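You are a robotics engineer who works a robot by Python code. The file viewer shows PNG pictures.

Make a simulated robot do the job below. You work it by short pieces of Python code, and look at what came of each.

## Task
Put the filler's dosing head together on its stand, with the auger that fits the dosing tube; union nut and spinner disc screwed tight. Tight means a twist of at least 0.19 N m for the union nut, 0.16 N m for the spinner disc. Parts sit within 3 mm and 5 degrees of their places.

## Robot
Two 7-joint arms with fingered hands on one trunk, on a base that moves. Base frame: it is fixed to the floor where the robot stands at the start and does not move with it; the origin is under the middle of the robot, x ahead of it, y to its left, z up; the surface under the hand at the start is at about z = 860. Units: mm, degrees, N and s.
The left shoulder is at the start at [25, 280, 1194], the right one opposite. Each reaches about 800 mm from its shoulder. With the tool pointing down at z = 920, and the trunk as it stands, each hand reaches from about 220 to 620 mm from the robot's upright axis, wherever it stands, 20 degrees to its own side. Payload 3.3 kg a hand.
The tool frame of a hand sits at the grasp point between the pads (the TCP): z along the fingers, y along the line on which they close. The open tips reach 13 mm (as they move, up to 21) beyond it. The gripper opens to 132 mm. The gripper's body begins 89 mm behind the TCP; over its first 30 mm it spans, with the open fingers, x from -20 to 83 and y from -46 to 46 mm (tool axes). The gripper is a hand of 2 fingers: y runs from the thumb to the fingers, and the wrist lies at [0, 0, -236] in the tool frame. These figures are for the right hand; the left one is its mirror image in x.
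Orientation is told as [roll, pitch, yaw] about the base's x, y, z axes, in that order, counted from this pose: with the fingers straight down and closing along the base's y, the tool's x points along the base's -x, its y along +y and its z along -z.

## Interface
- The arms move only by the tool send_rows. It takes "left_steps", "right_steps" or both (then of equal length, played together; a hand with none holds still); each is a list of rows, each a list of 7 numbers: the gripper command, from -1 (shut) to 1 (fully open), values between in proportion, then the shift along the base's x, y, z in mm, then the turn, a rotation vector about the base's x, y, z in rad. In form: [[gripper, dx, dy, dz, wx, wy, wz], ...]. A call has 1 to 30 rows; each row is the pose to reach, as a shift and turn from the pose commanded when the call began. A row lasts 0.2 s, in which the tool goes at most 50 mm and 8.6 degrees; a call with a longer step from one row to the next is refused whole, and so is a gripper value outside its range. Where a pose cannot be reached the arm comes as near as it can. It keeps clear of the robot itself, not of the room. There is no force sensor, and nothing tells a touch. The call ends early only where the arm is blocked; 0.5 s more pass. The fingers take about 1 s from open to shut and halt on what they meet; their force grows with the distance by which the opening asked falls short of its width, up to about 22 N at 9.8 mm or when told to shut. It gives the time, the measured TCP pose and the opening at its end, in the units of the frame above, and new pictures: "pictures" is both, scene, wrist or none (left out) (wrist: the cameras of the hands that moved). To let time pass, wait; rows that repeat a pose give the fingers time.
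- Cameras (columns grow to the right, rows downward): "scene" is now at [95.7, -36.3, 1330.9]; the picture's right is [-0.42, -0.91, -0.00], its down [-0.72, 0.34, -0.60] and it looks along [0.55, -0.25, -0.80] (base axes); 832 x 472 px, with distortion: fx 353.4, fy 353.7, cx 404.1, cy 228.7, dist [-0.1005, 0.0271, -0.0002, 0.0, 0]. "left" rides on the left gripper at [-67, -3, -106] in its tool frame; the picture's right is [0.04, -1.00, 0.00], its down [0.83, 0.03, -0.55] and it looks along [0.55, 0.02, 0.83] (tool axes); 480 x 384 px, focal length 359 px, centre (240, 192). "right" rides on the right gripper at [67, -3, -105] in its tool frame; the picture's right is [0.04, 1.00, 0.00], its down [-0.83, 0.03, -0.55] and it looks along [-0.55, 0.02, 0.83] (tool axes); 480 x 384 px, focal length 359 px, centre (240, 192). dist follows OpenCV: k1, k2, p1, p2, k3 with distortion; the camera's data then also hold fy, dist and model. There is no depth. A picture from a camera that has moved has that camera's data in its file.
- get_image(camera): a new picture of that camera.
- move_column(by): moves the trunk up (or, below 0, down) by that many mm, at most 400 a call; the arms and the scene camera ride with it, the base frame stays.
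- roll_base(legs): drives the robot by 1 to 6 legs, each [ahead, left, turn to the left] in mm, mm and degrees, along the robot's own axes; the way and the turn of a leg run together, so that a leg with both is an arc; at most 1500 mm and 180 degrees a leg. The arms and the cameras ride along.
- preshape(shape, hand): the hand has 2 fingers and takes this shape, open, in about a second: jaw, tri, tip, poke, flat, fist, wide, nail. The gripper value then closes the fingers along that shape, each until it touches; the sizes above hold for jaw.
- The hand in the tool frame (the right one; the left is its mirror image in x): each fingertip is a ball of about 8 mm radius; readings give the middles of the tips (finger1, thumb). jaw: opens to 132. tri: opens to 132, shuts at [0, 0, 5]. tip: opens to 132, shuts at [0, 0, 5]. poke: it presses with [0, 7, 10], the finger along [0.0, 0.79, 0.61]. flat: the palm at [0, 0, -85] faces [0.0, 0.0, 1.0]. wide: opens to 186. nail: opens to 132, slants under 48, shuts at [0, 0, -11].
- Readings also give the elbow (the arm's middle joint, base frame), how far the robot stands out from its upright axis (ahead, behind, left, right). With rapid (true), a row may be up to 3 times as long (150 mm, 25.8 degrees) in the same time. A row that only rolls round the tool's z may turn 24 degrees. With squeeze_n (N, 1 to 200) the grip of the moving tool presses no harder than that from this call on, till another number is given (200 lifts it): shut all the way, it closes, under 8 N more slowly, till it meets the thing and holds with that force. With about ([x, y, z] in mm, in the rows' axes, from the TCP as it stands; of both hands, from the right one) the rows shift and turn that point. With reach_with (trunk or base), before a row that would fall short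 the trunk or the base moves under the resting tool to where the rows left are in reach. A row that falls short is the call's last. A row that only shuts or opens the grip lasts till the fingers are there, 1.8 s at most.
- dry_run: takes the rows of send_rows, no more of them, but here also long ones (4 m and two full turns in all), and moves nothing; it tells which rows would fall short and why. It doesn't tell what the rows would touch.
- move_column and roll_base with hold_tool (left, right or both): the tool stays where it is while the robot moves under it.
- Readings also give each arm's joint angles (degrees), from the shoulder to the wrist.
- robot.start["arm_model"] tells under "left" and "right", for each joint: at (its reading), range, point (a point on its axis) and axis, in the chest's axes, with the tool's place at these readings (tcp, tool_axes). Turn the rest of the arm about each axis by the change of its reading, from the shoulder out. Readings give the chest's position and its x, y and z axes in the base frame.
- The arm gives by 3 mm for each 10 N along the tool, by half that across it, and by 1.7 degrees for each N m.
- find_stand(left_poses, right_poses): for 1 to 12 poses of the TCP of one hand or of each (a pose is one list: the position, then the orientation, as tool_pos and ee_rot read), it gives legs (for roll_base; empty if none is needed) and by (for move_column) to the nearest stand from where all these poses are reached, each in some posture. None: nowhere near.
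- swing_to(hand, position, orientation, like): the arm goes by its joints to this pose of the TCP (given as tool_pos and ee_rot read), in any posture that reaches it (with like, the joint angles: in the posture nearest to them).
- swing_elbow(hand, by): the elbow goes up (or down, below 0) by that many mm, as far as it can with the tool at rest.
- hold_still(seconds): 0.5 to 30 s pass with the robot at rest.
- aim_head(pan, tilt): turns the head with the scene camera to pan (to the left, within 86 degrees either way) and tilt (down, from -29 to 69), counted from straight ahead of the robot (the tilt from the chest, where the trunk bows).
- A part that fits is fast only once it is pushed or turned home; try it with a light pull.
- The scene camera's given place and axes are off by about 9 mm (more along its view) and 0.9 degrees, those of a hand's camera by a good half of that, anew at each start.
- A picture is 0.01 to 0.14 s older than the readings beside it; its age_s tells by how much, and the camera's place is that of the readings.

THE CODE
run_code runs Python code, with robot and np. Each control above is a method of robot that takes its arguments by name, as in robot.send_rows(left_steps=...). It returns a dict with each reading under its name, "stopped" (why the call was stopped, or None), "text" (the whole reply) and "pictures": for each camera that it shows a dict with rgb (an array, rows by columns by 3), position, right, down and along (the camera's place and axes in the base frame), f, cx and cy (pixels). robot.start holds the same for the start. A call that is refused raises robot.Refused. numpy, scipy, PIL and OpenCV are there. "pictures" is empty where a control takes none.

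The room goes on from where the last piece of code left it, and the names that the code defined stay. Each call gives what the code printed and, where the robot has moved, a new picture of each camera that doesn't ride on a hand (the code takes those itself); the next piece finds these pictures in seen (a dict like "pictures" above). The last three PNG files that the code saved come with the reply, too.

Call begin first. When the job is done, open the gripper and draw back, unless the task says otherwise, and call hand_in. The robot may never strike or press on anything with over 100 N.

Request:
begin()

```text
The code runs in /workdir/runs/start0.
time_s: 0.0
left_tool_pos: [284.4, 11.2, 1183.5]
left_ee_rot: [0.1, 0.1, 0.0]
left_gripper_width: 131.9
left_shape: jaw
left_fingertips: [[0.2, 74.0, 5.3], [0.5, -75.4, 4.5]]
left_joint angles: [152.7, -10.5, -101.7, 76.8, -83.4, 63.7, -95.5]
left_elbow: [166.8, 199.4, 1433.7]
right_tool_pos: [228.8, -260.6, 1173.6]
right_ee_rot: [0.1, 0.1, 0.1]
right_gripper_width: 131.9
right_shape: jaw
right_fingertips: [[0.2, 74.1, 5.7], [-0.1, -74.5, 5.3]]
right_joint angles: [-1.2, 146.6, 52.7, 126.6, -65.5, 65.9, 83.5]
right_elbow: [57.8, -423.1, 1446.7]
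trunk travel left (down, up): [-475.0, 286.0]
robot x, y, heading: [0.1, 0.3, 0.1]
stands out: [375.0, 280.0, 339.0, 496.0]
chest position: [8.7, -1.2, 1192.2]
chest axes: [[0.9996, 0.0, -0.0281], [0.0, 1.0, 0.0014], [0.0281, -0.0014, 0.9996]]
head pan, tilt: [-24.8, 52.8]
at 0 s; pictures: scene
```

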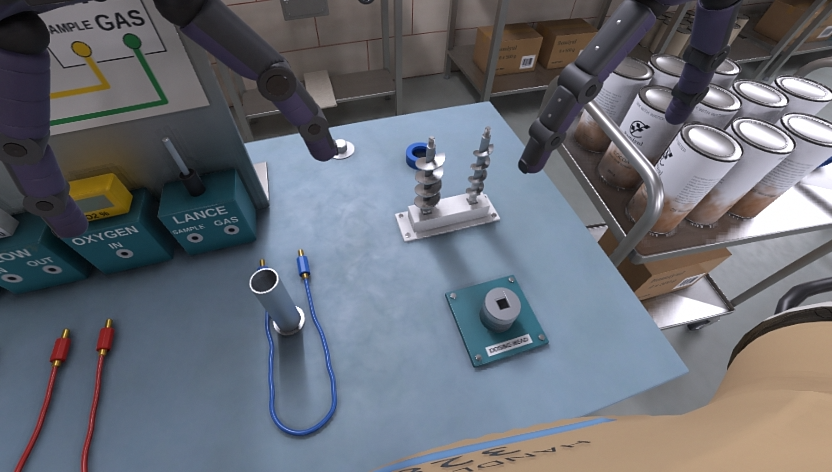

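```python
import numpy as np, cv2
from PIL import Image
print(robot.start.keys())
print(robot.start['text'])
print(robot.start['arm_model'])
for c in ['scene','left','right']:
    r=robot.get_image(camera=c)
    p=r['pictures'][c]
    print({k:v for k,v in p.items() if k!='rgb'})
    im=Image.fromarray(p['rgb'])
    im=im.resize((im.width*2,im.height*2),Image.LANCZOS)
    im.save(c+'.png')
```

```text
dict_keys(['stopped', 'text', 'time_s', 'left_tool_pos', 'left_ee_rot', 'left_gripper_width', 'left_shape', 'left_fingertips', 'left_joint angles', 'left_elbow', 'right_tool_pos', 'right_ee_rot', 'right_gripper_width', 'right_shape', 'right_fingertips', 'right_joint angles', 'right_elbow', 'trunk travel left (down, up)', 'robot x, y, heading', 'stands out', 'chest position', 'chest axes', 'head pan, tilt', 'pictures', 'arm_model'])
time_s: 0.0
left_tool_pos: [284.4, 11.2, 1183.5]
left_ee_rot: [0.1, 0.1, 0.0]
left_gripper_width: 131.9
left_shape: jaw
left_fingertips: [[0.2, 74.0, 5.3], [0.5, -75.4, 4.5]]
left_joint angles: [152.7, -10.5, -101.7, 76.8, -83.4, 63.7, -95.5]
left_elbow: [166.8, 199.4, 1433.7]
right_tool_pos: [228.8, -260.6, 1173.6]
right_ee_rot: [0.1, 0.1, 0.1]
right_gripper_width: 131.9
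right_shape: jaw
right_fingertips: [[0.2, 74.1, 5.7], [-0.1, -74.5, 5.3]]
right_joint angles: [-1.2, 146.6, 52.7, 126.6, -65.5, 65.9, 83.5]
right_elbow: [57.8, -423.1, 1446.7]
trunk travel left (down, up): [-475.0, 286.0]
robot x, y, heading: [0.1, 0.3, 0.1]
stands out: [375.0, 280.0, 339.0, 496.0]
chest position: [8.7, -1.2, 1192.2]
chest axes: [[0.9996, 0.0, -0.0281], [0.0, 1.0, 0.0014], [0.0281, -0.0014, 0.9996]]
head pan, tilt: [-24.8, 52.8]
{'left': {'at': [152.72, -10.48, -101.74, 76.8, -83.36, 63.72, -95.49], 'range': [[-66.0, 170.0], [-23.0, 147.0], [-147.0, 147.0], [2.0, 144.0], [-84.0, 84.0], [-115.0, 115.0], [-172.0, 172.0]], 'point': [[17.3, 215.9, 0.6], [17.3, 281.9, 0.5], [56.5, 266.1, 76.9], [150.8, 202.0, 248.3], [202.1, 9.4, 265.4], [266.1, 15.4, 235.9], [267.8, 15.3, 180.9]], 'axis': [[0.0, -1.0, 0.0014], [-0.8898, 0.0007, 0.4564], [-0.4488, 0.1807, -0.8752], [0.8881, 0.1994, -0.4142], [-0.4142, -0.044, -0.9091], [-0.0955, 0.9954, -0.0047], [-0.0294, 0.0019, 0.9996]], 'slides': [False, False, False, False, False, False, False], 'tcp': [273.1, 15.0, -0.3], 'tool_axes': [[-0.9996, 0.0001, -0.0294], [0.0001, 1.0, -0.0019], [0.0294, -0.0019, -0.9996]]}, 'right': {'at': [-1.24, 146.59, 52.67, 126.6, -65.52, 65.85, 83.48], 'range': [[-66.0, 170.0], [-23.0, 147.0], [-147.0, 147.0], [2.0, 144.0], [-84.0, 84.0], [-115.0, 115.0], [-172.0, 172.0]], 'point': [[17.3, -212.5, 1.2], [17.3, -278.5, 1.3], [18.7, -326.5, 74.3], [39.4, -419.7, 256.6], [146.0, -250.5, 251.7], [211.0, -257.9, 224.6], [212.6, -258.0, 169.7]], 'axis': [[0.0, -1.0, 0.0014], [-0.9998, 0.0001, 0.0194], [0.0162, -0.5494, 0.8354], [-0.7885, 0.5067, 0.3486], [0.3795, -0.045, 0.9241], [0.1136, 0.9935, 0.0018], [0.0293, -0.0016, -0.9996]], 'slides': [False, False, False, False, False, False, False],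 'tcp': [217.9, -258.3, -11.6], 'tool_axes': [[-0.9996, 0.0, -0.0293], [0.0001, 1.0, -0.0016], [0.0293, -0.0016, -0.9996]]}}
{'position': array([  95.7,  -36.3, 1330.9]), 'right': array([-4.196e-01, -9.077e-01, -4.000e-04]), 'down': array([-0.7241,  0.335 , -0.6029]), 'along': array([ 0.5474, -0.2527, -0.7978]), 'f': 353.4, 'cx': 404.1, 'cy': 228.7, 'fy': 353.7, 'dist': array([-0.1005,  0.0271, -0.0002,  0.    ,  0.    ]), 'model': 'radial', 'age_s': 0.039}
{'position': array([ 351.1,    8.7, 1289.1]), 'right': array([-4.060e-02, -9.992e-01, -1.000e-04]), 'down': array([-0.8323,  0.0338,  0.5532]), 'along': array([-0.5527,  0.0226, -0.833 ]), 'f': 358.7, 'cx': 240.0, 'cy': 192.0, 'age_s': 0.032}
{'position': array([ 160.5, -263.9, 1279.5]), 'right': array([-0.0406,  0.9992,  0.0016]), 'down': array([0.8332, 0.0329, 0.552 ]), 'along': array([ 0.5515,  0.0237, -0.8339]), 'f': 358.7, 'cx': 240.0, 'cy': 192.0, 'age_s': 0.028}
at 0 s; pictures: scene.png, left.png, right.png
```

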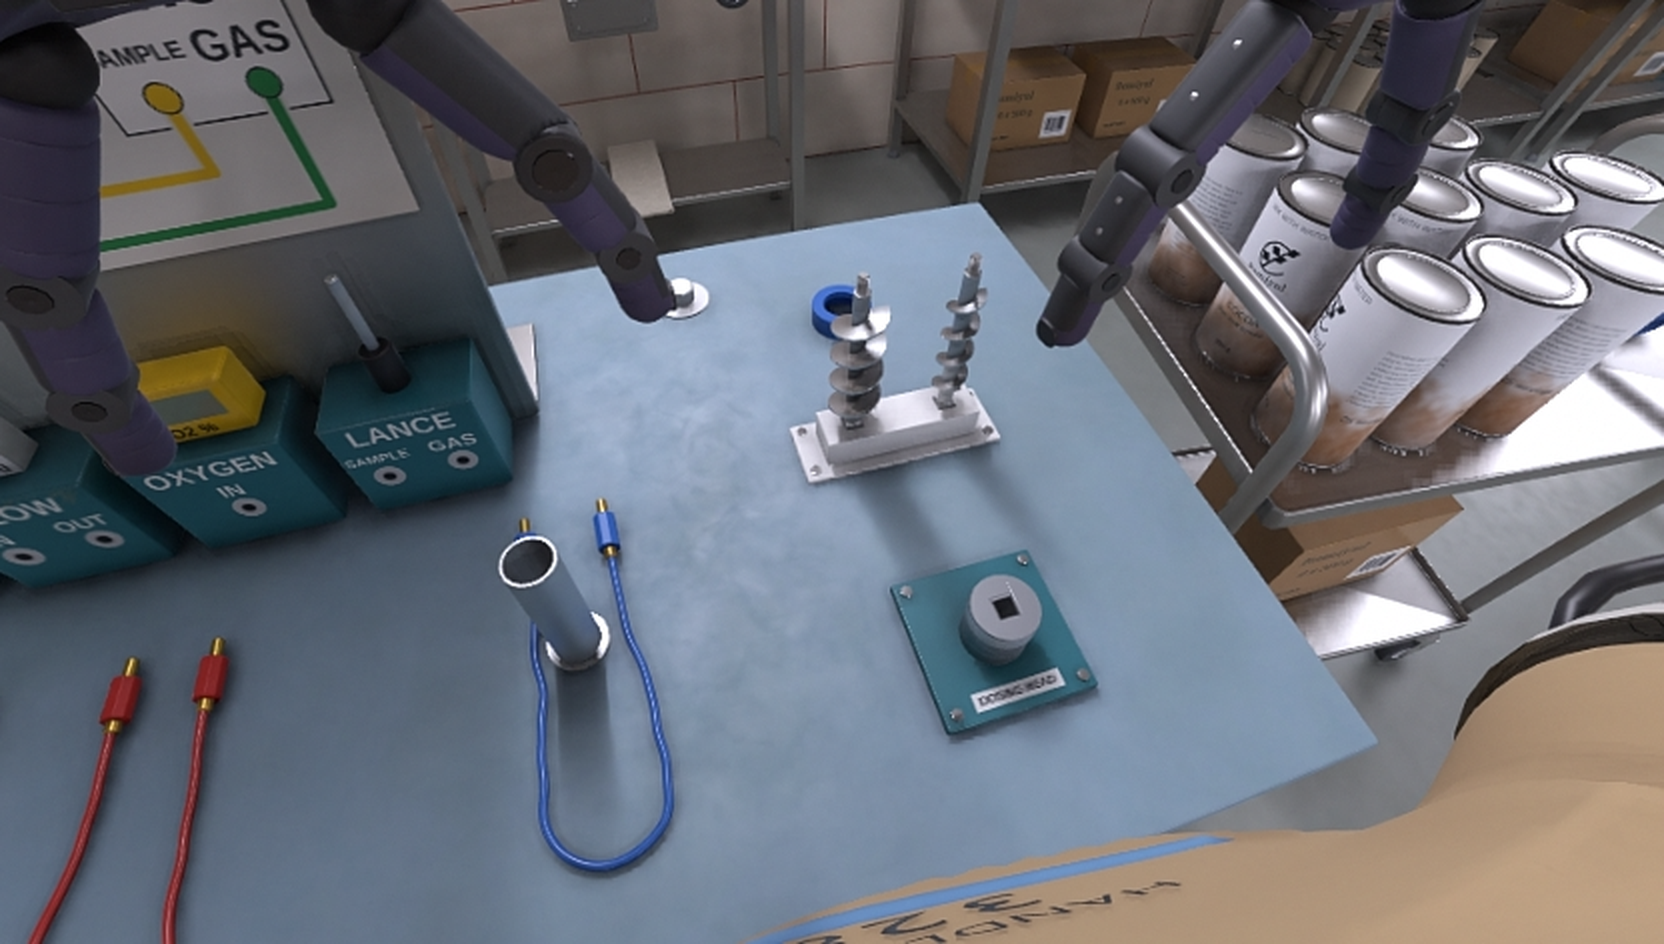

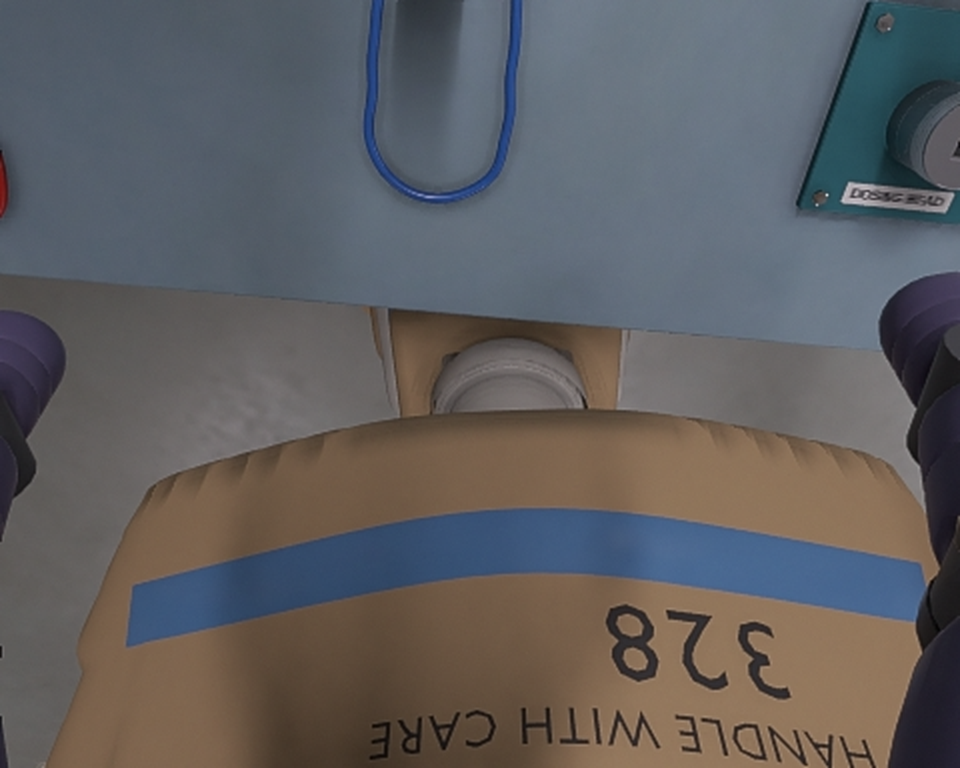

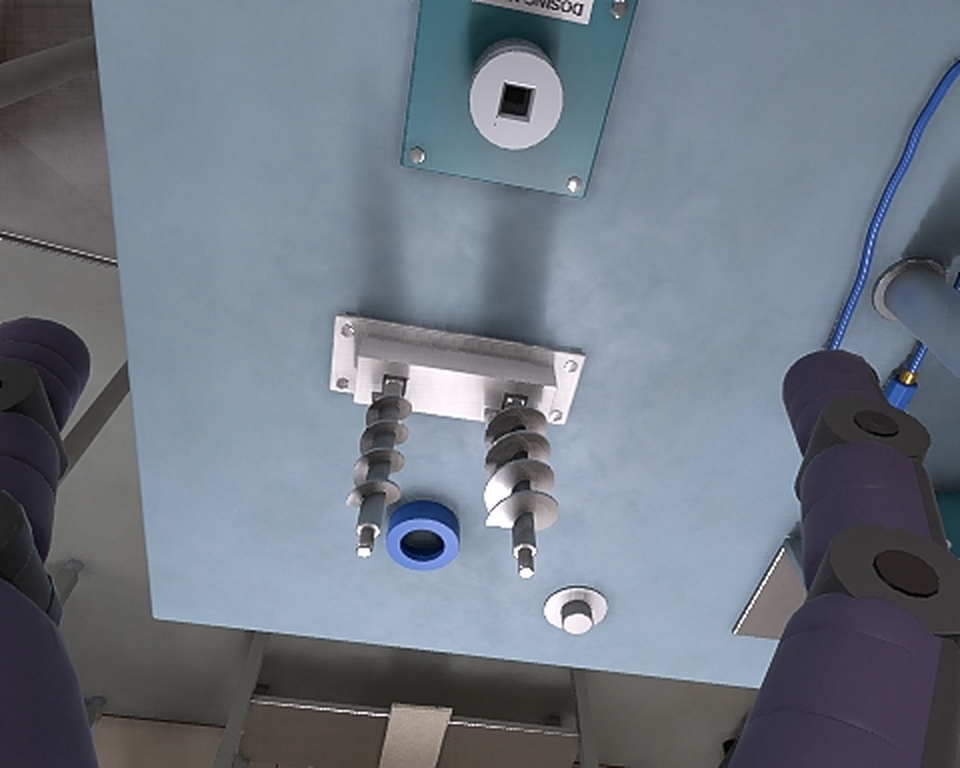

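```python
from scipy.spatial.transform import Rotation as Rot
def ray(p,u,v):
    if 'dist' in p:
        K=np.array([[p['f'],0,p['cx']],[0,p['fy'],p['cy']],[0,0,1]])
        x,y=cv2.undistortPoints(np.array([[[u,v]]],float),K,np.array(p['dist']))[0,0]
    else:
        x,y=(u-p['cx'])/p['f'],(v-p['cy'])/p['f']
    d=np.array(p['right'])*x+np.array(p['down'])*y+np.array(p['along'])
    return np.array(p['position']),d/np.linalg.norm(d)
def onz(p,u,v,z):
    o,d=ray(p,u,v); return o+d*(z-o[2])/d[2]
def proj(p,X):
    X=np.atleast_2d(X)-p['position']
    x=X@p['right']/(X@p['along']); y=X@p['down']/(X@p['along'])
    if 'dist' in p:
        k=p['dist']; r2=x*x+y*y; s=1+k[0]*r2+k[1]*r2*r2
        xx=x*s+2*k[2]*x*y+k[3]*(r2+2*x*x); yy=y*s+k[2]*(r2+2*y*y)+2*k[3]*x*y
        return np.c_[xx*p['f']+p['cx'],yy*p['fy']+p['cy']]
    return np.c_[x*p['f']+p['cx'],y*p['f']+p['cy']]
def tri(obs):
    A=np.zeros((3,3));b=np.zeros(3)
    for p,u,v in obs:
        o,d=ray(p,u,v);M=np.eye(3)-np.outer(d,d);A+=M;b+=M@o
    X=np.linalg.solve(A,b)
    res=[np.linalg.norm(np.cross(X-ray(p,u,v)[0],ray(p,u,v)[1])) for p,u,v in obs]
    return X.round(1),np.round(res,1)
P={}
def snap(cam,name=None,scale=2,save=True):
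    p=robot.get_image(camera=cam)['pictures'][cam]
    if name: P[name]=p
    if save:
        im=Image.fromarray(p['rgb']); im=im.resize((im.width*scale,im.height*scale),Image.LANCZOS); im.save((name or cam)+'.png')
    return p
def crop(p,u0,v0,u1,v1,s,name,grid=True):
    im=Image.fromarray(p['rgb']).crop((u0,v0,u1,v1)).resize(((u1-u0)*s,(v1-v0)*s),Image.BICUBIC)
    a=np.array(im)
    if grid:
        st=10 if (u1-u0)<=200 else 20
        for u in range((u0//st+1)*st,u1,st):
            x=int((u-u0+0.5)*s); cv2.line(a,(x,0),(x,8),(255,255,0),1); cv2.putText(a,str(u),(x-12,20),0,0.35,(255,255,0),1)
        for v in range((v0//st+1)*st,v1,st):
            y=int((v-v0+0.5)*s); cv2.line(a,(0,y),(8,y),(255,255,0),1); cv2.putText(a,str(v),(10,y+4),0,0.35,(255,255,0),1)
    Image.fromarray(a).save(name+'.png')
s0=snap('scene','s0',save=False); r0=snap('right','r0',save=False); l0=snap('left','l0',save=False)
for n,a,b in [('socket',(1004,607),(516,101)),('bigtip',(864,275),(526,572)),('smalltip',(976,258),(364,550)),('disc',(682,288),(577,620)),('nut',(836,301),(423,542)),('screwFL',(906,592),(574,184)),('screwFR',(1023,560),(418,155)),('corner',(978,203),(153,618))]:
    print(n,tri([(s0,a[0]/2,a[1]/2),(r0,b[0]/2,b[1]/2)]))
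print(onz(s0,577/2,640/2,860), onz(r0,912/2,290/2,860))
```

```text
socket (array([ 234.2, -242.7,  890.6]), array([7.8, 7.8]))
bigtip (array([ 428.4, -229.8, 1033. ]), array([4.4, 4.4]))
smalltip (array([ 412.7, -308.2, 1034.8]), array([5.4, 5.4]))
disc (array([ 668.5, -158. ,  869.2]), array([5., 5.]))
nut (array([ 585. , -291.9,  865.6]), array([3.1, 3.1]))
screwFL (array([ 288.7, -202. ,  849.9]), array([8., 8.]))
screwFR (array([ 272.8, -295.7,  854.6]), array([9., 9.]))
corner (array([ 681.2, -525.9,  864.9]), array([7.7, 7.7]))
[340.41771872  31.40075113 860.        ] [354.14516464  23.90970497 860.        ]
at 0 s; pictures: none, as the robot has not moved
```

```python
for i,(pan,tilt) in enumerate([(-70,55),(0,25),(50,55)]):
    r=robot.aim_head(pan=pan,tilt=tilt)
    p=r['pictures']['scene']; P['h%d'%i]=p
    Image.fromarray(p['rgb']).save('h%d.png'%i)
r=robot.aim_head(pan=-20,tilt=55)
```

```text
at 7 s; pictures: scene, h0.png, h1.png, h2.png
```

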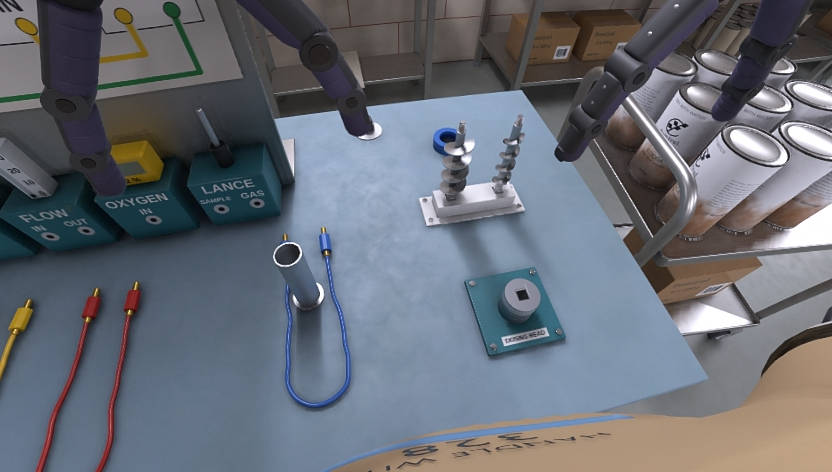

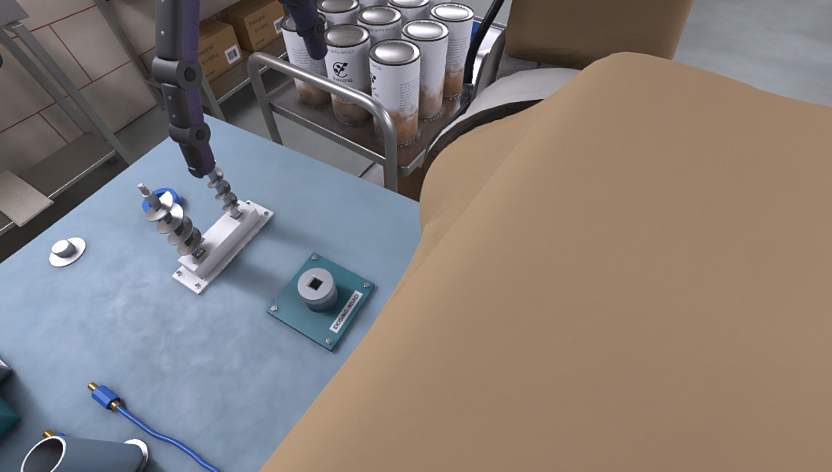

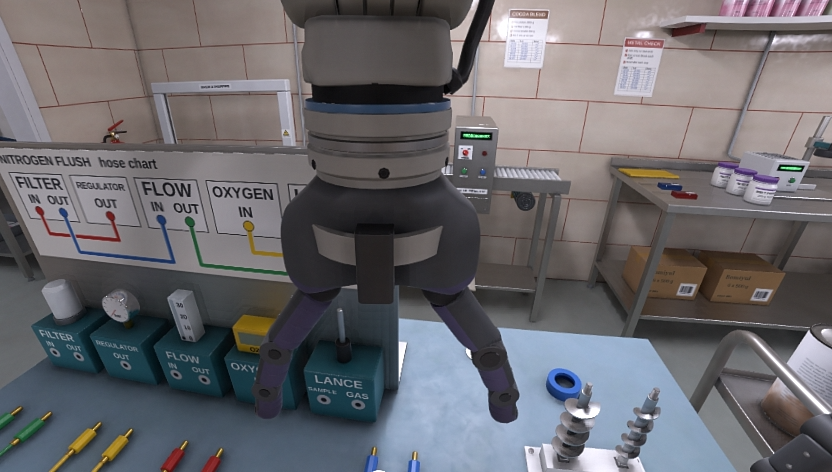

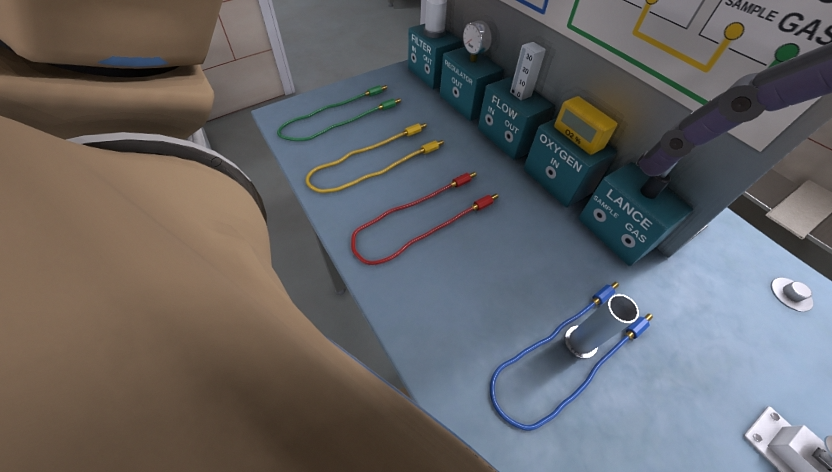

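```python
R0=np.diag([-1.,1,-1])
def rpy2R(rpy): return Rot.from_euler('xyz',rpy,degrees=True).as_matrix()@R0
def R2rpy(R): return Rot.from_matrix(R@R0.T).as_euler('xyz',degrees=True)
def Rz(a): return Rot.from_euler('z',a,degrees=True).as_matrix()
def Ry(a): return Rot.from_euler('y',a,degrees=True).as_matrix()
def Rx(a): return Rot.from_euler('x',a,degrees=True).as_matrix()
AM=robot.start['arm_model']
def fk_chest(h,q):
    m=AM[h]; R=np.eye(3); t=np.zeros(3); pts=[];axs=[]
    for i in range(7):
        a=np.array(m['axis'][i]); a=a/np.linalg.norm(a); p=np.array(m['point'][i])
        pts.append(R@p+t); axs.append(R@a)
        Ri=Rot.from_rotvec(a*np.radians(q[i]-m['at'][i])).as_matrix()
        t=R@(p-Ri@p)+t; R=R@Ri
    return R@np.array(m['tcp'])+t, R@np.array(m['tool_axes']).T, np.array(pts), np.array(axs)
def state():
    return robot.get_image(camera='scene')
st=robot.hold_still(seconds=0.5)
print(st['text'])
C=np.array(st['chest axes']).T; c=np.array(st['chest position'])
for h in ['left','right']:
    p,R,pts,axs=fk_chest(h,st[h+'_joint angles']); print(C@p+c,R2rpy(C@R)); print((pts@C.T+c).round())
print(robot.get_image(camera='right').keys())
for nm,poses in [('disc',[[668,-158,875,0,0,0]]),('nut',[[585,-292,870,0,0,0]]),('nut tilt',[[585,-292,870,0,-35,0]]),('auger',[[412,-308,1020,0,0,0],[234,-243,1080,0,0,0]]),('tube',[[345,28,970,0,0,0],[234,-243,1200,0,0,0]])]:
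    try:
        r=robot.find_stand(right_poses=poses); print(nm,r['text'])
    except Exception as e: print(nm,e)
```

```text
time_s: 7.2
left_tool_pos: [284.4, 11.6, 1183.5]
left_ee_rot: [0.1, 0.1, 0.0]
left_gripper_width: 131.9
left_shape: jaw
left_fingertips: [[0.2, 74.0, 5.3], [0.5, -75.4, 4.5]]
left_joint angles: [152.8, -10.5, -101.9, 76.8, -83.4, 63.9, -95.7]
left_elbow: [166.8, 199.4, 1433.7]
right_tool_pos: [228.9, -260.4, 1173.6]
right_ee_rot: [0.1, 0.1, 0.1]
right_gripper_width: 131.9
right_shape: jaw
right_fingertips: [[0.2, 74.1, 5.7], [-0.1, -74.5, 5.3]]
right_joint angles: [-1.3, 146.6, 52.6, 126.5, -65.5, 65.9, 83.5]
right_elbow: [57.8, -423.1, 1446.7]
trunk travel left (down, up): [-475.0, 286.0]
robot x, y, heading: [0.1, 0.3, 0.1]
stands out: [375.0, 280.0, 339.0, 496.0]
chest position: [8.7, -1.2, 1192.2]
chest axes: [[0.9996, 0.0, -0.0281], [0.0, 1.0, 0.0014], [0.0281, -0.0014, 0.9996]]
head pan, tilt: [-20.0, 54.9]
[ 281.54472813   14.43625205 1184.29982668] [ 0.0646298  -0.00262013 -0.05112057]
[[  26.  215. 1193.]
 [  26.  281. 1193.]
 [  67.  265. 1268.]
 [ 166.  200. 1437.]
 [ 218.    8. 1452.]
 [ 281.   14. 1421.]
 [ 282.   14. 1366.]]
[ 226.32372892 -259.34907424 1174.14186189] [ 0.06719729  0.02795579 -0.09957155]
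[[  26. -214. 1193.]
 [  26. -280. 1193.]
 [  30. -328. 1265.]
 [  56. -421. 1447.]
 [ 162. -252. 1439.]
 [ 226. -260. 1410.]
 [ 226. -260. 1356.]]
dict_keys(['stopped', 'text', 'taken', 'pictures'])
disc legs: [[0.0, 0.0, 60.0]]
by: 0.0
nut legs: [[0.0, 0.0, 30.0]]
by: 0.0
nut tilt legs: []
by: 0.0
auger legs: []
by: 0.0
tube legs: [[-75.0, 150.0, 0.0]]
by: 0.0
at 7 s; pictures: scene
```

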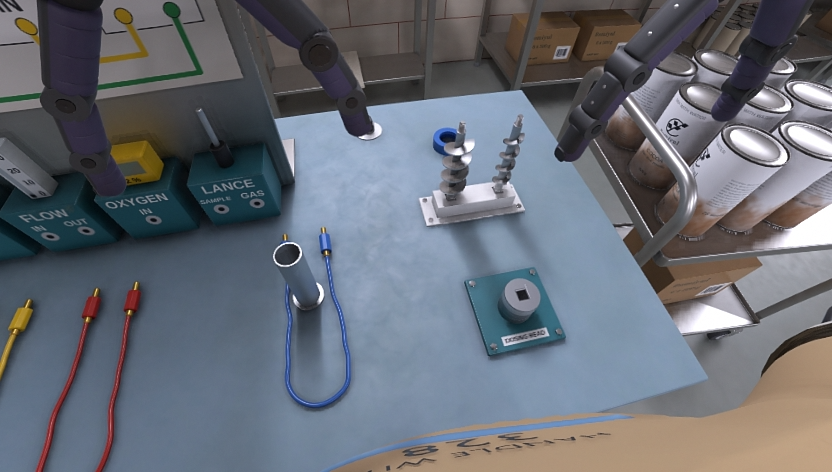

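```python
cmd={h:[np.array(st[h+'_tool_pos'],float),rpy2R(st[h+'_ee_rot'])] for h in ['left','right']}
grip={'left':1.0,'right':1.0}
last=st
def meas(h,r=None):
    r=r or last
    return np.array(r[h+'_tool_pos'],float),rpy2R(r[h+'_ee_rot'])
def sync(h=None):
    for k in ([h] if h else ['left','right']):
        cmd[k]=list(meas(k))
def rows_for(h,poses,g=None):
    p0,Rc=cmd[h]; g=grip[h] if g is None else g
    return [[float(g)]+list(map(float,p-p0))+list(map(float,Rot.from_matrix(R@Rc.T).as_rotvec())) for p,R in poses]
def interp(a,b,v=30,w=6):
    (p0,Ra),(p1,Rb)=a,b
    rv=Rot.from_matrix(Rb@Ra.T).as_rotvec()
    n=int(max(1,np.ceil(np.linalg.norm(p1-p0)/v),np.ceil(np.degrees(np.linalg.norm(rv))/w)))
    return [(p0+(p1-p0)*k/n,Rot.from_rotvec(rv*k/n).as_matrix()@Ra) for k in range(1,n+1)]
def rep(h):
    p,R=meas(h)
    e=p-cmd[h][0]; er=np.degrees(Rot.from_matrix(R@cmd[h][1].T).as_rotvec())
    print(h,'t',last['time_s'],'pos',p,'rot',last[h+'_ee_rot'],'err',e.round(1),er.round(2),'w',last[h+'_gripper_width'],'q',last[h+'_joint angles'],'stop',last['stopped'])
def play(h,poses,g=None,quiet=False,**kw):
    global last
    if g is not None: grip[h]=g
    ok=True
    for i in range(0,len(poses),30):
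        ch=poses[i:i+30]
        last=robot.send_rows(**{h+'_steps':rows_for(h,ch)},**kw)
        cmd[h]=[np.array(ch[-1][0],float),ch[-1][1]]
        if last['stopped']:
            print('STOPPED',last['text']); ok=False; rep(h); sync(h); return False
    if not quiet: rep(h)
    return ok
def move(h,p=None,R=None,v=30,w=6,g=None,**kw):
    p=cmd[h][0] if p is None else np.array(p,float); R=cmd[h][1] if R is None else R
    return play(h,interp(cmd[h],(p,R),v,w),g,**kw)
def dmove(h,d,**kw): return move(h,cmd[h][0]+np.array(d,float),**kw)
def dry(h,wps):
    poses=[];a=cmd[h]
    for p,R in wps:
        b=(np.array(p,float),R); poses+=interp(a,b,400,40); a=b
    r=robot.dry_run(**{h+'_steps':rows_for(h,poses)})
    print(len(poses),'rows:',r['text']); return r
def setgrip(h,g,n=2,**kw):
    return play(h,[tuple(cmd[h])]*n,g,**kw)
dry('right',[((260,-250,1080),rpy2R([0,0,0])),((250,-245,980),rpy2R([0,0,0]))])
dry('right',[((260,-250,1080),rpy2R([0,0,0])),((250,-245,980),rpy2R([0,0,90]))])
dry('right',[((260,-250,1080),rpy2R([0,0,0])),((250,-245,980),rpy2R([0,0,-90]))])
dry('right',[((260,-250,1080),rpy2R([0,0,0])),((250,-245,980),rpy2R([0,0,90])),((250,-245,980),rpy2R([0,0,180]))])
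dry('left',[((300,300,1150),rpy2R([0,0,0]))])
```

```text
2 rows: right hand would fall short: row 2 (row 2: joint 2, 4 at its end (1 is at the shoulder); short by 12.0 mm and 0.0 degrees; the last pose is in reach with the trunk moved by -50.0 mm; with reach_with the robot looks for a place from which the rows are in reach)
right fingertips at the last pose, as now bent (base frame): [[248.0, -171.0, 976.0], [248.0, -319.0, 976.0]]
4 rows: right hand would fall short: row 4 (row 4: joint 2, 4 at its end (1 is at the shoulder); short by 17.0 mm and 16.0 degrees; the last pose is in reach with the trunk moved by -50.0 mm; with reach_with the robot looks for a place from which the rows are in reach)
right fingertips at the last pose, as now bent (base frame): [[174.0, -245.0, 976.0], [322.0, -245.0, 976.0]]
4 rows: right hand would fall short: row 4 (row 4: joint 2, 4, 7 at its end (1 is at the shoulder); short by 22.0 mm and 20.0 degrees; the last pose is in reach with the trunk moved by -50.0 mm; with reach_with the robot looks for a place from which the rows are in reach)
right fingertips at the last pose, as now bent (base frame): [[322.0, -245.0, 976.0], [174.0, -245.0, 976.0]]
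7 rows: right hand would fall short: row 4, 5, 6, 7 (row 4: joint 2, 4 at its end (1 is at the shoulder); short by 17.0 mm and 16.0 degrees; the last pose is in reach with the trunk moved by -50.0 mm; with reach_with the robot looks for a place from which the rows are in reach)
right fingertips at the last pose, as now bent (base frame): [[248.0, -319.0, 976.0], [248.0, -171.0, 976.0]]
1 rows: every row is in reach
left fingertips at the last pose, as now bent (base frame): [[298.0, 375.0, 1146.0], [298.0, 226.0, 1146.0]]
at 7 s; pictures: scene
```

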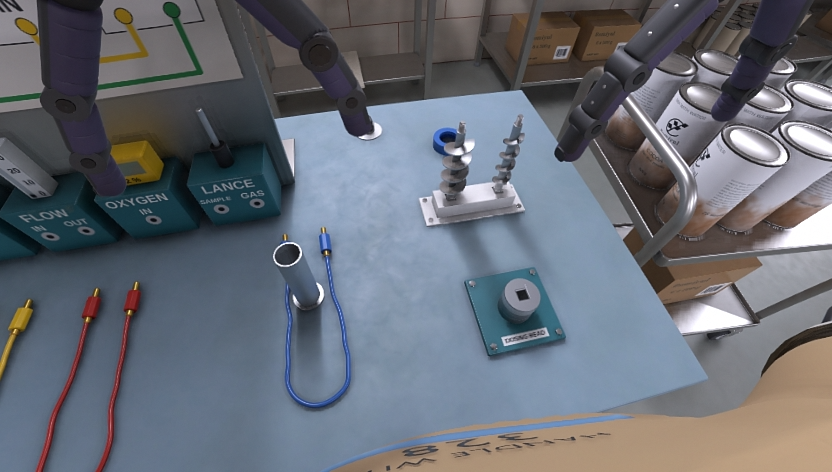

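```python
r=dry('left',[((300,300,1150),rpy2R([0,0,0])),((200,560,1150),rpy2R([0,0,0])),((200,560,1150),rpy2R([0,15,0]))])
if 'every row' in r['text']:
    move('left',(300,300,1150),v=40); move('left',(200,560,1150),v=40); move('left',R=rpy2R([0,15,15]))
    snap('left')
```

```text
3 rows: left hand would fall short: row 2, 3 (row 2: joint 1, 5 at its end (1 is at the shoulder); short by 232.0 mm and 0.0 degrees; another posture of the arm reaches the last pose; with reach_with the robot looks for a place from which the rows are in reach)
left fingertips at the last pose, as now bent (base frame): [[197.0, 635.0, 1146.0], [197.0, 486.0, 1146.0]]
at 7 s; pictures: scene
```

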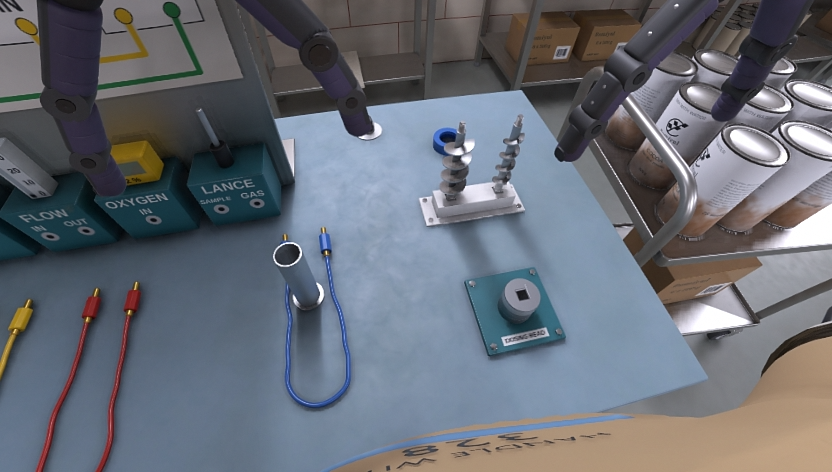

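```python
from scipy.optimize import least_squares
def chest(r=None):
    r=r or last
    return np.array(r['chest position'],float),np.array(r['chest axes']).T
def ik(h,p,R,q0,cc=None,wc=0.02):
    c,C=cc or chest()
    pc=C.T@(np.array(p)-c); Rc=C.T@R
    rg=np.array(AM[h]['range']); mid=rg.mean(1); half=(rg[:,1]-rg[:,0])/2
    def f(q):
        pp,RR,_,_=fk_chest(h,q)
        return np.r_[pp-pc,np.degrees(Rot.from_matrix(RR@Rc.T).as_rotvec())*3,wc*30*((q-mid)/half)**3]
    s=least_squares(f,np.clip(q0,rg[:,0]+.1,rg[:,1]-.1),bounds=(rg[:,0],rg[:,1]),max_nfev=60)
    e=f(s.x); pts=fk_chest(h,s.x)[2]@C.T+c
    return s.x,np.linalg.norm(e[:6]),pts[3],np.min(np.minimum(s.x-rg[:,0],rg[:,1]-s.x))
rng=np.random.default_rng(0)
def sols(h,p,R,n=8,cc=None):
    rg=np.array(AM[h]['range']); out=[]
    for i in range(n):
        q,e,el,m=ik(h,p,R,rng.uniform(rg[:,0],rg[:,1]),cc)
        if e<1 and not any(np.abs(q-o).max()<8 for o in out):
            out.append(q); print('  ',q.round(),'elbow',el.round(),'margin',round(m))
    return out
import time; t=time.time()
print('left side'); sols('left',(250,500,1100),rpy2R([0,0,0]))
print('left front'); sols('left',(380,200,1100),rpy2R([0,0,0]))
print('right'); sols('right',(360,-200,1050),rpy2R([0,0,0]))
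print('right'); sols('right',(360,-200,900),rpy2R([0,0,0]))
print(time.time()-t)
```

```text
left side
   [ 146.   -5.   98.  113.   61.   48. -117.] elbow [ 200.  281. 1428.] margin 18
   [   8.  141.   -7.  112.  -67.   46. -154.] elbow [  30.  468. 1418.] margin 6
left front
right
   [ 139.   22. -121.  109.  -66.   38.   83.] elbow [ 225. -366. 1389.] margin 18
right
   [ 114.   23. -120.  112.  -63.   12.   86.] elbow [ 287. -372. 1287.] margin 21
6.398954391479492
at 7 s; pictures: none, as the robot has not moved
```

```python
c,C=chest()
for dz in [150,270]:
    cc=(c+[0,0,dz],np.eye(3))
    for p in [(360,-200,900),(360,-200,1050),(360,-200,1200),(540,-260,1020),(470,80,980)]:
        print(dz,p); sols('right',p,rpy2R([0,0,0]),n=5,cc=cc)
```

```text
150 (360, -200, 900)
   [  80.   24. -109.   94.  -68.  -11.   70.] elbow [ 297. -372. 1285.] margin 16
150 (360, -200, 1050)
   [ 112.   23. -120.  112.  -63.   12.   86.] elbow [ 287. -372. 1437.] margin 21
150 (360, -200, 1200)
   [ 138.   22. -121.  109.  -65.   38.   84.] elbow [ 225. -366. 1540.] margin 19
150 (540, -260, 1020)
   [  97.    2. -143.   35.  -59.   46.   43.] elbow [ 318. -272. 1356.] margin 4
   [ 97.  -6. 144.  37.  58.  46. 140.] elbow [ 318. -263. 1359.] margin 3
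150 (470, 80, 980)
270 (360, -200, 900)
   [ 21.   7. -19.  65. -64. -75. -11.] elbow [ 157. -307. 1203.] margin 20
270 (360, -200, 1050)
   [  86.   24. -112.   99.  -67.   -7.   75.] elbow [ 302. -373. 1436.] margin 17
270 (360, -200, 1200)
   [ 118.   23. -120.  113.  -63.   17.   87.] elbow [ 277. -373. 1581.] margin 21
270 (540, -260, 1020)
   [ 55.   1.  -3.  27. -20. -82. -70.] elbow [ 282. -284. 1322.] margin 24
270 (470, 80, 980)
at 7 s; pictures: none, as the robot has not moved
```

```python
r=dry('left',[((320,320,1120),rpy2R([0,0,0])),((320,320,1120),rpy2R([0,15,0]))])
if 'every row' in r['text']:
    move('left',(320,320,1120),v=40); move('left',R=rpy2R([0,15,0]))
    snap('left')
```

```text
2 rows: every row is in reach
left fingertips at the last pose, as now bent (base frame): [[317.0, 395.0, 1116.0], [317.0, 246.0, 1116.0]]
left t 9.9 pos [ 317.7  320.1 1120. ] rot [0.1, 0.1, 0.0] err [-2.3  0.1  0. ] [0. 0. 0.] w 131.9 q [157.4, 38.9, -128.2, 113.7, -81.4, 46.9, -118.9] stop None
left t 11.0 pos [ 318.1  320.4 1122.5] rot [-0.3, 15.0, 0.0] err [-1.9  0.4  2.5] [-0.29 -0.    0.08] w 131.9 q [154.0, 22.7, -145.3, 96.6, -80.7, 64.0, -137.2] stop None
at 11 s; pictures: scene, left.png
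```

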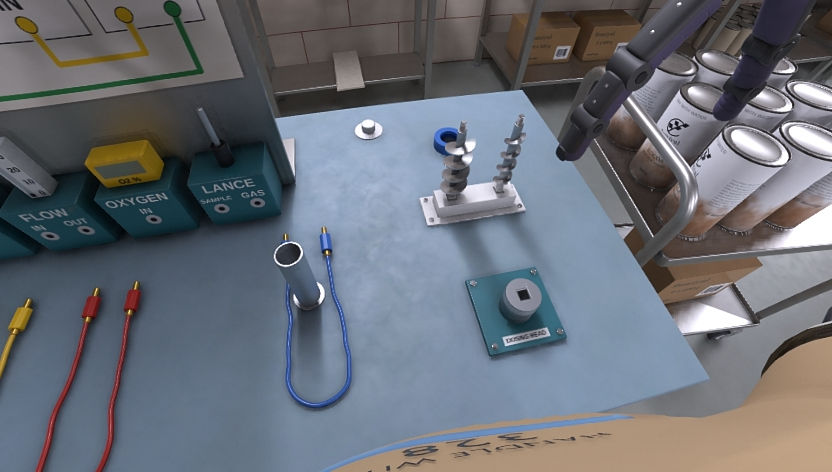

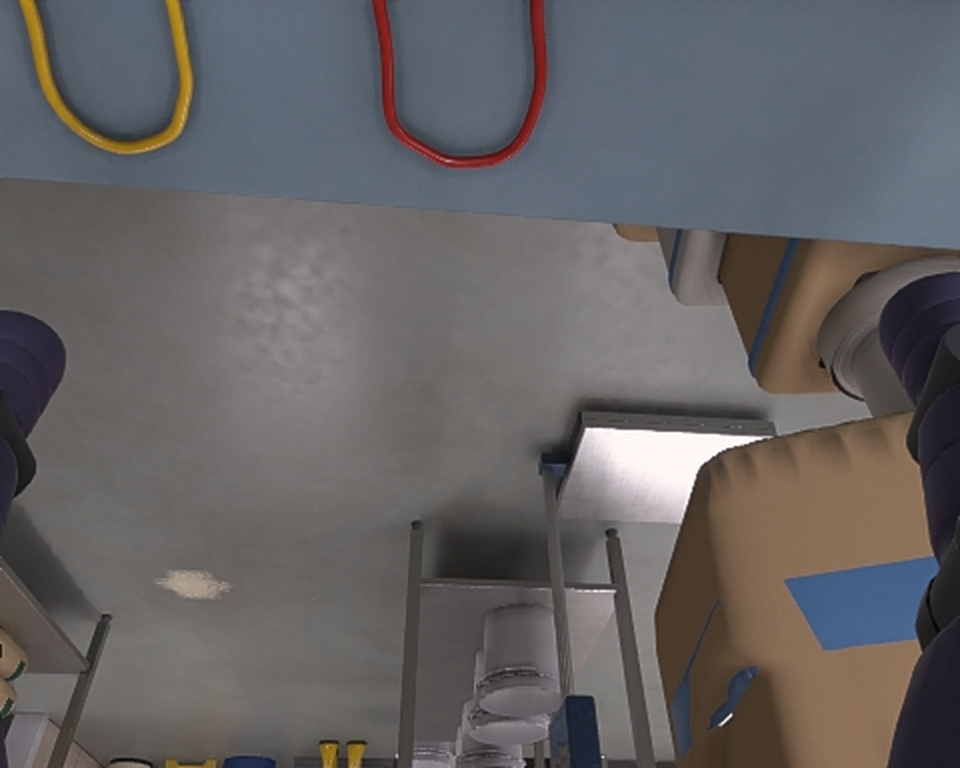

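```python
p=snap('left',save=False)
a=onz(p,291,206,0); b=onz(p,385,211,0); print(a,b)
if max(a[0],b[0])<-600:
    move('left',R=rpy2R([0,0,0]))
    last=robot.roll_base(legs=[[-120,0,0]]); print(last['text']); sync()
```

```text
[-1077.60147974    88.10992011     0.        ] [-1149.37581069  -427.33145006     0.        ]
left t 11.9 pos [ 318.1  322.  1120.8] rot [-0.1, -0.1, 0.1] err [-1.9  2.   0.8] [-0.1 -0.1  0.1] w 131.9 q [161.5, 36.8, -134.7, 114.1, -75.5, 48.6, -118.3] stop None
time_s: 13.2
left_tool_pos: [202.1, 320.7, 1119.5]
left_ee_rot: [-0.2, 0.2, -0.1]
left_gripper_width: 131.9
left_shape: jaw
left_fingertips: [[0.2, 74.0, 5.3], [0.5, -75.4, 4.5]]
left_joint angles: [161.2, 36.6, -134.8, 113.7, -75.5, 48.7, -118.6]
left_elbow: [10.6, 437.9, 1416.2]
right_tool_pos: [112.4, -259.8, 1173.4]
right_ee_rot: [0.2, 0.3, 0.0]
right_gripper_width: 131.9
right_shape: jaw
right_fingertips: [[0.2, 74.1, 5.7], [-0.1, -74.5, 5.3]]
right_joint angles: [-1.4, 146.8, 52.4, 126.2, -65.7, 65.9, 82.9]
right_elbow: [-64.5, -424.3, 1446.3]
trunk travel left (down, up): [-474.0, 287.0]
robot x, y, heading: [-116.5, -2.2, 0.0]
stands out: [413.0, 297.0, 511.0, 493.0]
chest position: [-109.1, -0.1, 1191.2]
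chest axes: [[0.9996, 0.0, -0.0299], [0.0, 1.0, -0.0002], [0.0299, 0.0002, 0.9996]]
head pan, tilt: [-20.0, 54.9]
at 13 s; pictures: scene
```

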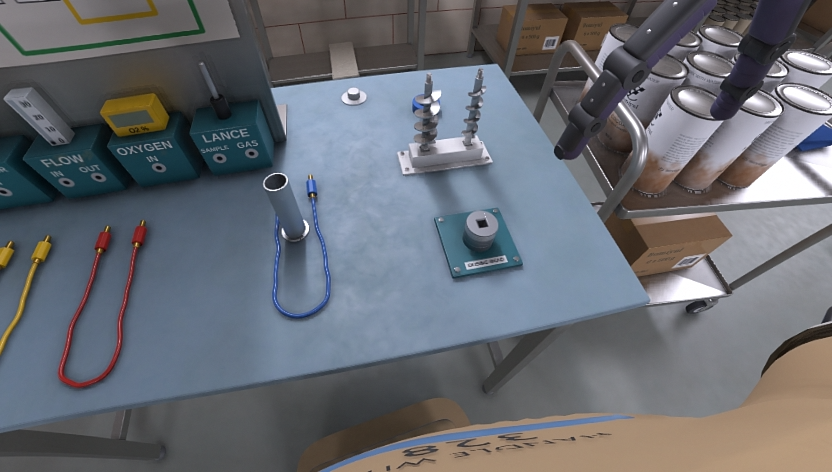

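```python
last=robot.move_column(by=180); print(last['text']); sync()
D=rpy2R([0,0,0])
dry('right',[((235,-243,1100),D),((235,-243,960),D),((235,-243,900),D)])
dry('right',[((235,-243,1100),D),((412,-308,1100),D),((412,-308,1020),D)])
dry('right',[((235,-243,1100),D),((345,28,1100),D),((345,28,970),D)])
dry('left',[((250,200,1150),D),((345,28,1100),D),((345,28,970),D),((345,28,1200),D),((235,-243,1200),D),((235,-243,1000),D)])
```

```text
time_s: 16.0
left_tool_pos: [199.8, 321.0, 1301.1]
left_ee_rot: [-0.3, 0.0, -0.1]
left_gripper_width: 131.9
left_shape: jaw
left_fingertips: [[0.2, 74.0, 5.3], [0.5, -75.4, 4.5]]
left_joint angles: [154.2, 39.0, -126.4, 111.4, -83.8, 46.2, -121.1]
left_elbow: [21.6, 442.7, 1578.7]
right_tool_pos: [109.5, -259.8, 1353.7]
right_ee_rot: [0.2, 0.2, 0.0]
right_gripper_width: 131.9
right_shape: jaw
right_fingertips: [[0.2, 74.1, 5.7], [-0.1, -74.5, 5.3]]
right_joint angles: [-4.5, 146.6, 53.7, 125.2, -67.9, 65.3, 81.6]
right_elbow: [-61.4, -424.0, 1623.7]
trunk travel left (down, up): [-654.0, 107.0]
robot x, y, heading: [-116.1, -2.2, 0.0]
stands out: [411.0, 297.0, 519.0, 493.0]
chest position: [-115.9, 0.3, 1372.3]
chest axes: [[1.0, 0.0, -0.0041], [0.0, 1.0, -0.0002], [0.0041, 0.0002, 1.0]]
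head pan, tilt: [-20.0, 54.9]
3 rows: right hand would fall short: row 2, 3 (row 2: joint 1, 2 at its end (1 is at the shoulder); short by 141.0 mm and 0.0 degrees; another posture of the arm reaches the last pose; with reach_with the robot looks for a place from which the rows are in reach)
right fingertips at the last pose, as now bent (base frame): [[233.0, -169.0, 896.0], [233.0, -317.0, 896.0]]
3 rows: right hand would fall short: row 2, 3 (row 2: joint 1, 2 at its end (1 is at the shoulder); short by 188.0 mm and 0.0 degrees; another posture of the arm reaches the last pose; with reach_with the robot looks for a place from which the rows are in reach)
right fingertips at the last pose, as now bent (base frame): [[410.0, -234.0, 1016.0], [410.0, -382.0, 1016.0]]
3 rows: right hand would fall short: row 2, 3 (row 2: joint 1, 2 at its end (1 is at the shoulder); short by 293.0 mm and 0.0 degrees; no clear posture reaches the last pose from here; it does with the base 71.0 mm ahead and 71.0 to the left; it does with the tool turned by [11.0, -11.0, 0.0] degrees about the base axes; with reach_with the robot looks for a place from which the rows are in reach)
right fingertips at the last pose, as now bent (base frame): [[343.0, 102.0, 966.0], [343.0, -46.0, 966.0]]
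6 rows: left hand would fall short: row 2, 3, 4, 5, 6 (row 2: the arm would meet the robot's body; short by 18.0 mm and 0.0 degrees; no clear posture reaches the last pose from here; it does with the base 0.0 mm ahead and -300.0 to the left; with reach_with the robot looks for a place from which the rows are in reach)
left fingertips at the last pose, as now bent (base frame): [[234.0, -169.0, 995.0], [234.0, -318.0, 994.0]]
at 16 s; pictures: scene
```

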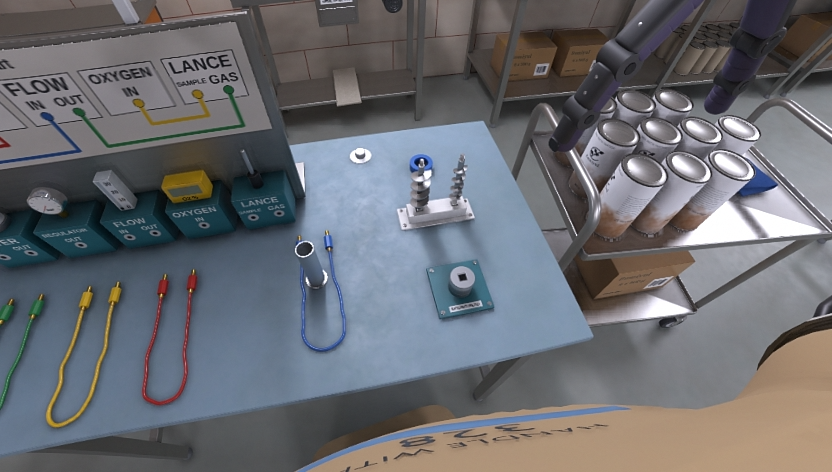

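```python
try:
    last=robot.swing_to(hand='right',position=[220,-250,1250],orientation=[0,0,0],like=[135,23,-120,112,-65,35,85]); sync(); rep('right')
    cmd['right']=[np.array([220,-250,1250.]),D]
    dry('right',[((235,-243,1100),D),((235,-243,960),D),((235,-243,900),D)])
    dry('right',[((235,-243,1100),D),((412,-308,1100),D),((412,-308,1020),D)])
    dry('right',[((235,-243,1100),D),((345,28,1100),D),((345,28,970),D)])
except robot.Refused as e: print(e)
```

```text
it found no way there; nothing moved
at 16 s; pictures: scene
```

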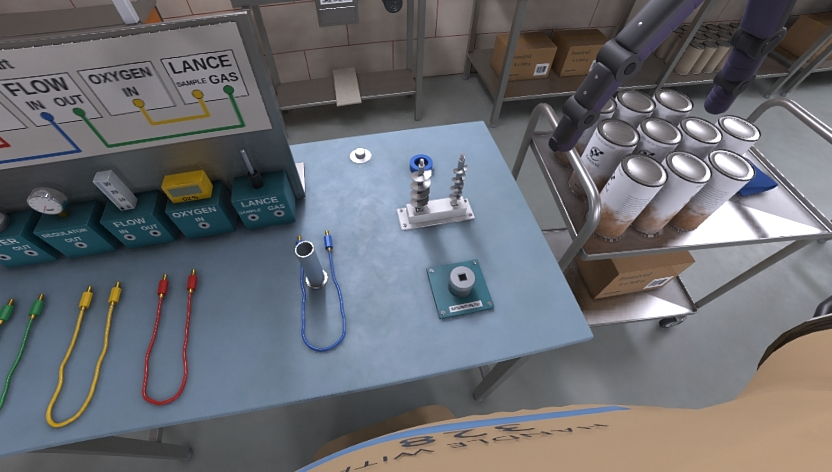

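```python
def fk(h,q):
    c,C=chest(); p,R,pts,_=fk_chest(h,q); return C@p+c,C@R,pts@C.T+c
q0=np.array(last['right_joint angles'])
for q in [q0,[-4.5,120,53.7,125,-68,40,82],[-4.5,90,53.7,125,-68,20,82],[-4.5,90,20,110,-68,0,60],[40,90,-25,110,-68,0,60],[80,90,-65,110,-68,0,60],[80,55,-80,110,-68,0,70],[100,23,-116,108,-65,5,80]]:
    p,R,pts=fk('right',q); print(np.round(q),p.round(),R2rpy(R).round(),'elbow',pts[3].round())
```

```text
[ -4. 147.  54. 125. -68.  65.  82.] [ 107. -259. 1356.] [-0.  0.  0.] elbow [ -61. -419. 1627.]
[ -4. 120.  54. 125. -68.  40.  82.] [ 207. -287. 1378.] [ 25. -22. -14.] elbow [ -69. -519. 1537.]
[ -4.  90.  54. 125. -68.  20.  82.] [ 270. -350. 1385.] [ 57. -23. -42.] elbow [ -80. -569. 1395.]
[ -4.  90.  20. 110. -68.   0.  60.] [ 297. -489. 1188.] [ 30. -22. -45.] elbow [ -71. -569. 1382.]
[ 40  90 -25 110 -68   0  60] [ 296. -489. 1184.] [ 30. -22. -45.] elbow [ -71. -569. 1381.]
[ 80  90 -65 110 -68   0  60] [ 296. -489. 1184.] [ 30. -22. -45.] elbow [ -71. -569. 1381.]
[ 80  55 -80 110 -68   0  70] [ 285. -235. 1079.] [ 26.  -4. -17.] elbow [  89. -501. 1345.]
[ 100   23 -116  108  -65    5   80] [ 220. -185. 1024.] [2. 3. 3.] elbow [ 177. -369. 1409.]
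at 16 s; pictures: none, as the robot has not moved
```

```python
def swq(h,q):
    global last
    p,R,_=fk(h,q)
    print('to',p.round(),R2rpy(R).round())
    last=robot.swing_to(hand=h,position=list(map(float,p)),orientation=list(map(float,R2rpy(R))),like=list(map(float,q))); sync(h); rep(h)
try:
    swq('right',[10,100,35,120,-62,35,82])
    swq('right',[110,75,-65,120,-62,35,82])
    last=robot.swing_to(hand='right',position=[220,-250,1250],orientation=[0,0,0],like=[135,23,-120,112,-65,35,85]); sync(); rep('right')
except robot.Refused as e: print(e)
```

```text
to [ 245. -323. 1394.] [ 52. -18. -31.]
right t 17.8 pos [ 247.2 -322.6 1393.2] rot [51.6, -17.6, -30.5] err [0. 0. 0.] [0. 0. 0.] w 131.9 q [9.0, 100.0, 36.4, 120.6, -62.1, 34.8, 82.5] stop None
to [ 244. -232. 1387.] [ 56. -15. -16.]
right t 21.6 pos [ 244.4 -231.  1388. ] rot [55.6, -14.7, -16.1] err [0. 0. 0.] [0. 0. 0.] w 131.9 q [104.6, 74.4, -57.2, 120.6, -64.8, 34.6, 82.3] stop None
right t 24.2 pos [ 218.9 -249.8 1249.3] rot [0.1, -0.2, 0.2] err [0. 0. 0.] [0. 0. 0.] w 132.0 q [141.8, 32.0, -119.0, 114.6, -73.3, 39.0, 77.1] stop None
at 24 s; pictures: scene
```

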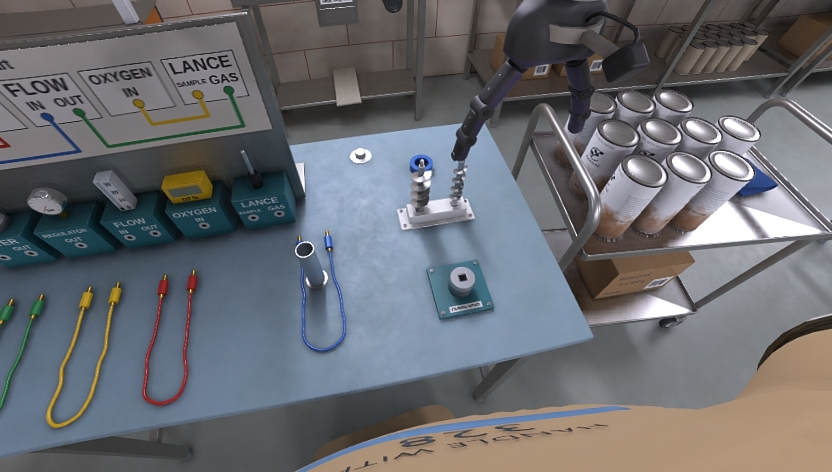

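```python
dry('right',[((235,-243,1100),D),((235,-243,960),D),((235,-243,900),D)])
dry('right',[((235,-243,1100),D),((412,-308,1100),D),((412,-308,1020),D)])
dry('right',[((235,-243,1100),D),((345,28,1100),D),((345,28,970),D)])
for y in [60,-60,-120]:
    dry('right',[((235,-243,1000),D),((235,-243,960),rpy2R([0,0,y]))])
move('right',(235,-243,950),D,v=35)
snap('right','a0')
```

```text
3 rows: every row is in reach
right fingertips at the last pose, as now bent (base frame): [[236.0, -169.0, 896.0], [236.0, -317.0, 896.0]]
3 rows: every row is in reach
right fingertips at the last pose, as now bent (base frame): [[413.0, -234.0, 1016.0], [413.0, -382.0, 1016.0]]
3 rows: right hand would fall short: row 2, 3 (row 2: the arm would meet the robot's body; short by 64.0 mm and 0.0 degrees; no clear posture reaches the last pose from here; it does with the base 71.0 mm ahead and 71.0 to the left; it does with the tool turned by [11.0, -11.0, 0.0] degrees about the base axes; with reach_with the robot looks for a place from which the rows are in reach)
right fingertips at the last pose, as now bent (base frame): [[346.0, 102.0, 966.0], [346.0, -46.0, 966.0]]
3 rows: every row is in reach
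right fingertips at the last pose, as now bent (base frame): [[172.0, -206.0, 956.0], [300.0, -280.0, 956.0]]
3 rows: every row is in reach
right fingertips at the last pose, as now bent (base frame): [[300.0, -206.0, 956.0], [172.0, -280.0, 956.0]]
4 rows: right hand would fall short: row 4 (row 4: joint 5, 7 at its end (1 is at the shoulder); short by 3.0 mm and 12.0 degrees; another posture of the arm reaches the last pose; with reach_with the robot looks for a place from which the rows are in reach)
right fingertips at the last pose, as now bent (base frame): [[300.0, -280.0, 956.0], [172.0, -206.0, 956.0]]
right t 26.7 pos [ 236.1 -243.6  951.3] rot [-0.2, 0.3, -0.4] err [ 1.1 -0.6  1.3] [-0.2  0.3 -0.4] w 132.0 q [91.6, 28.9, -122.5, 102.3, -58.6, -5.1, 71.9] stop None
at 27 s; pictures: scene, a0.png
```

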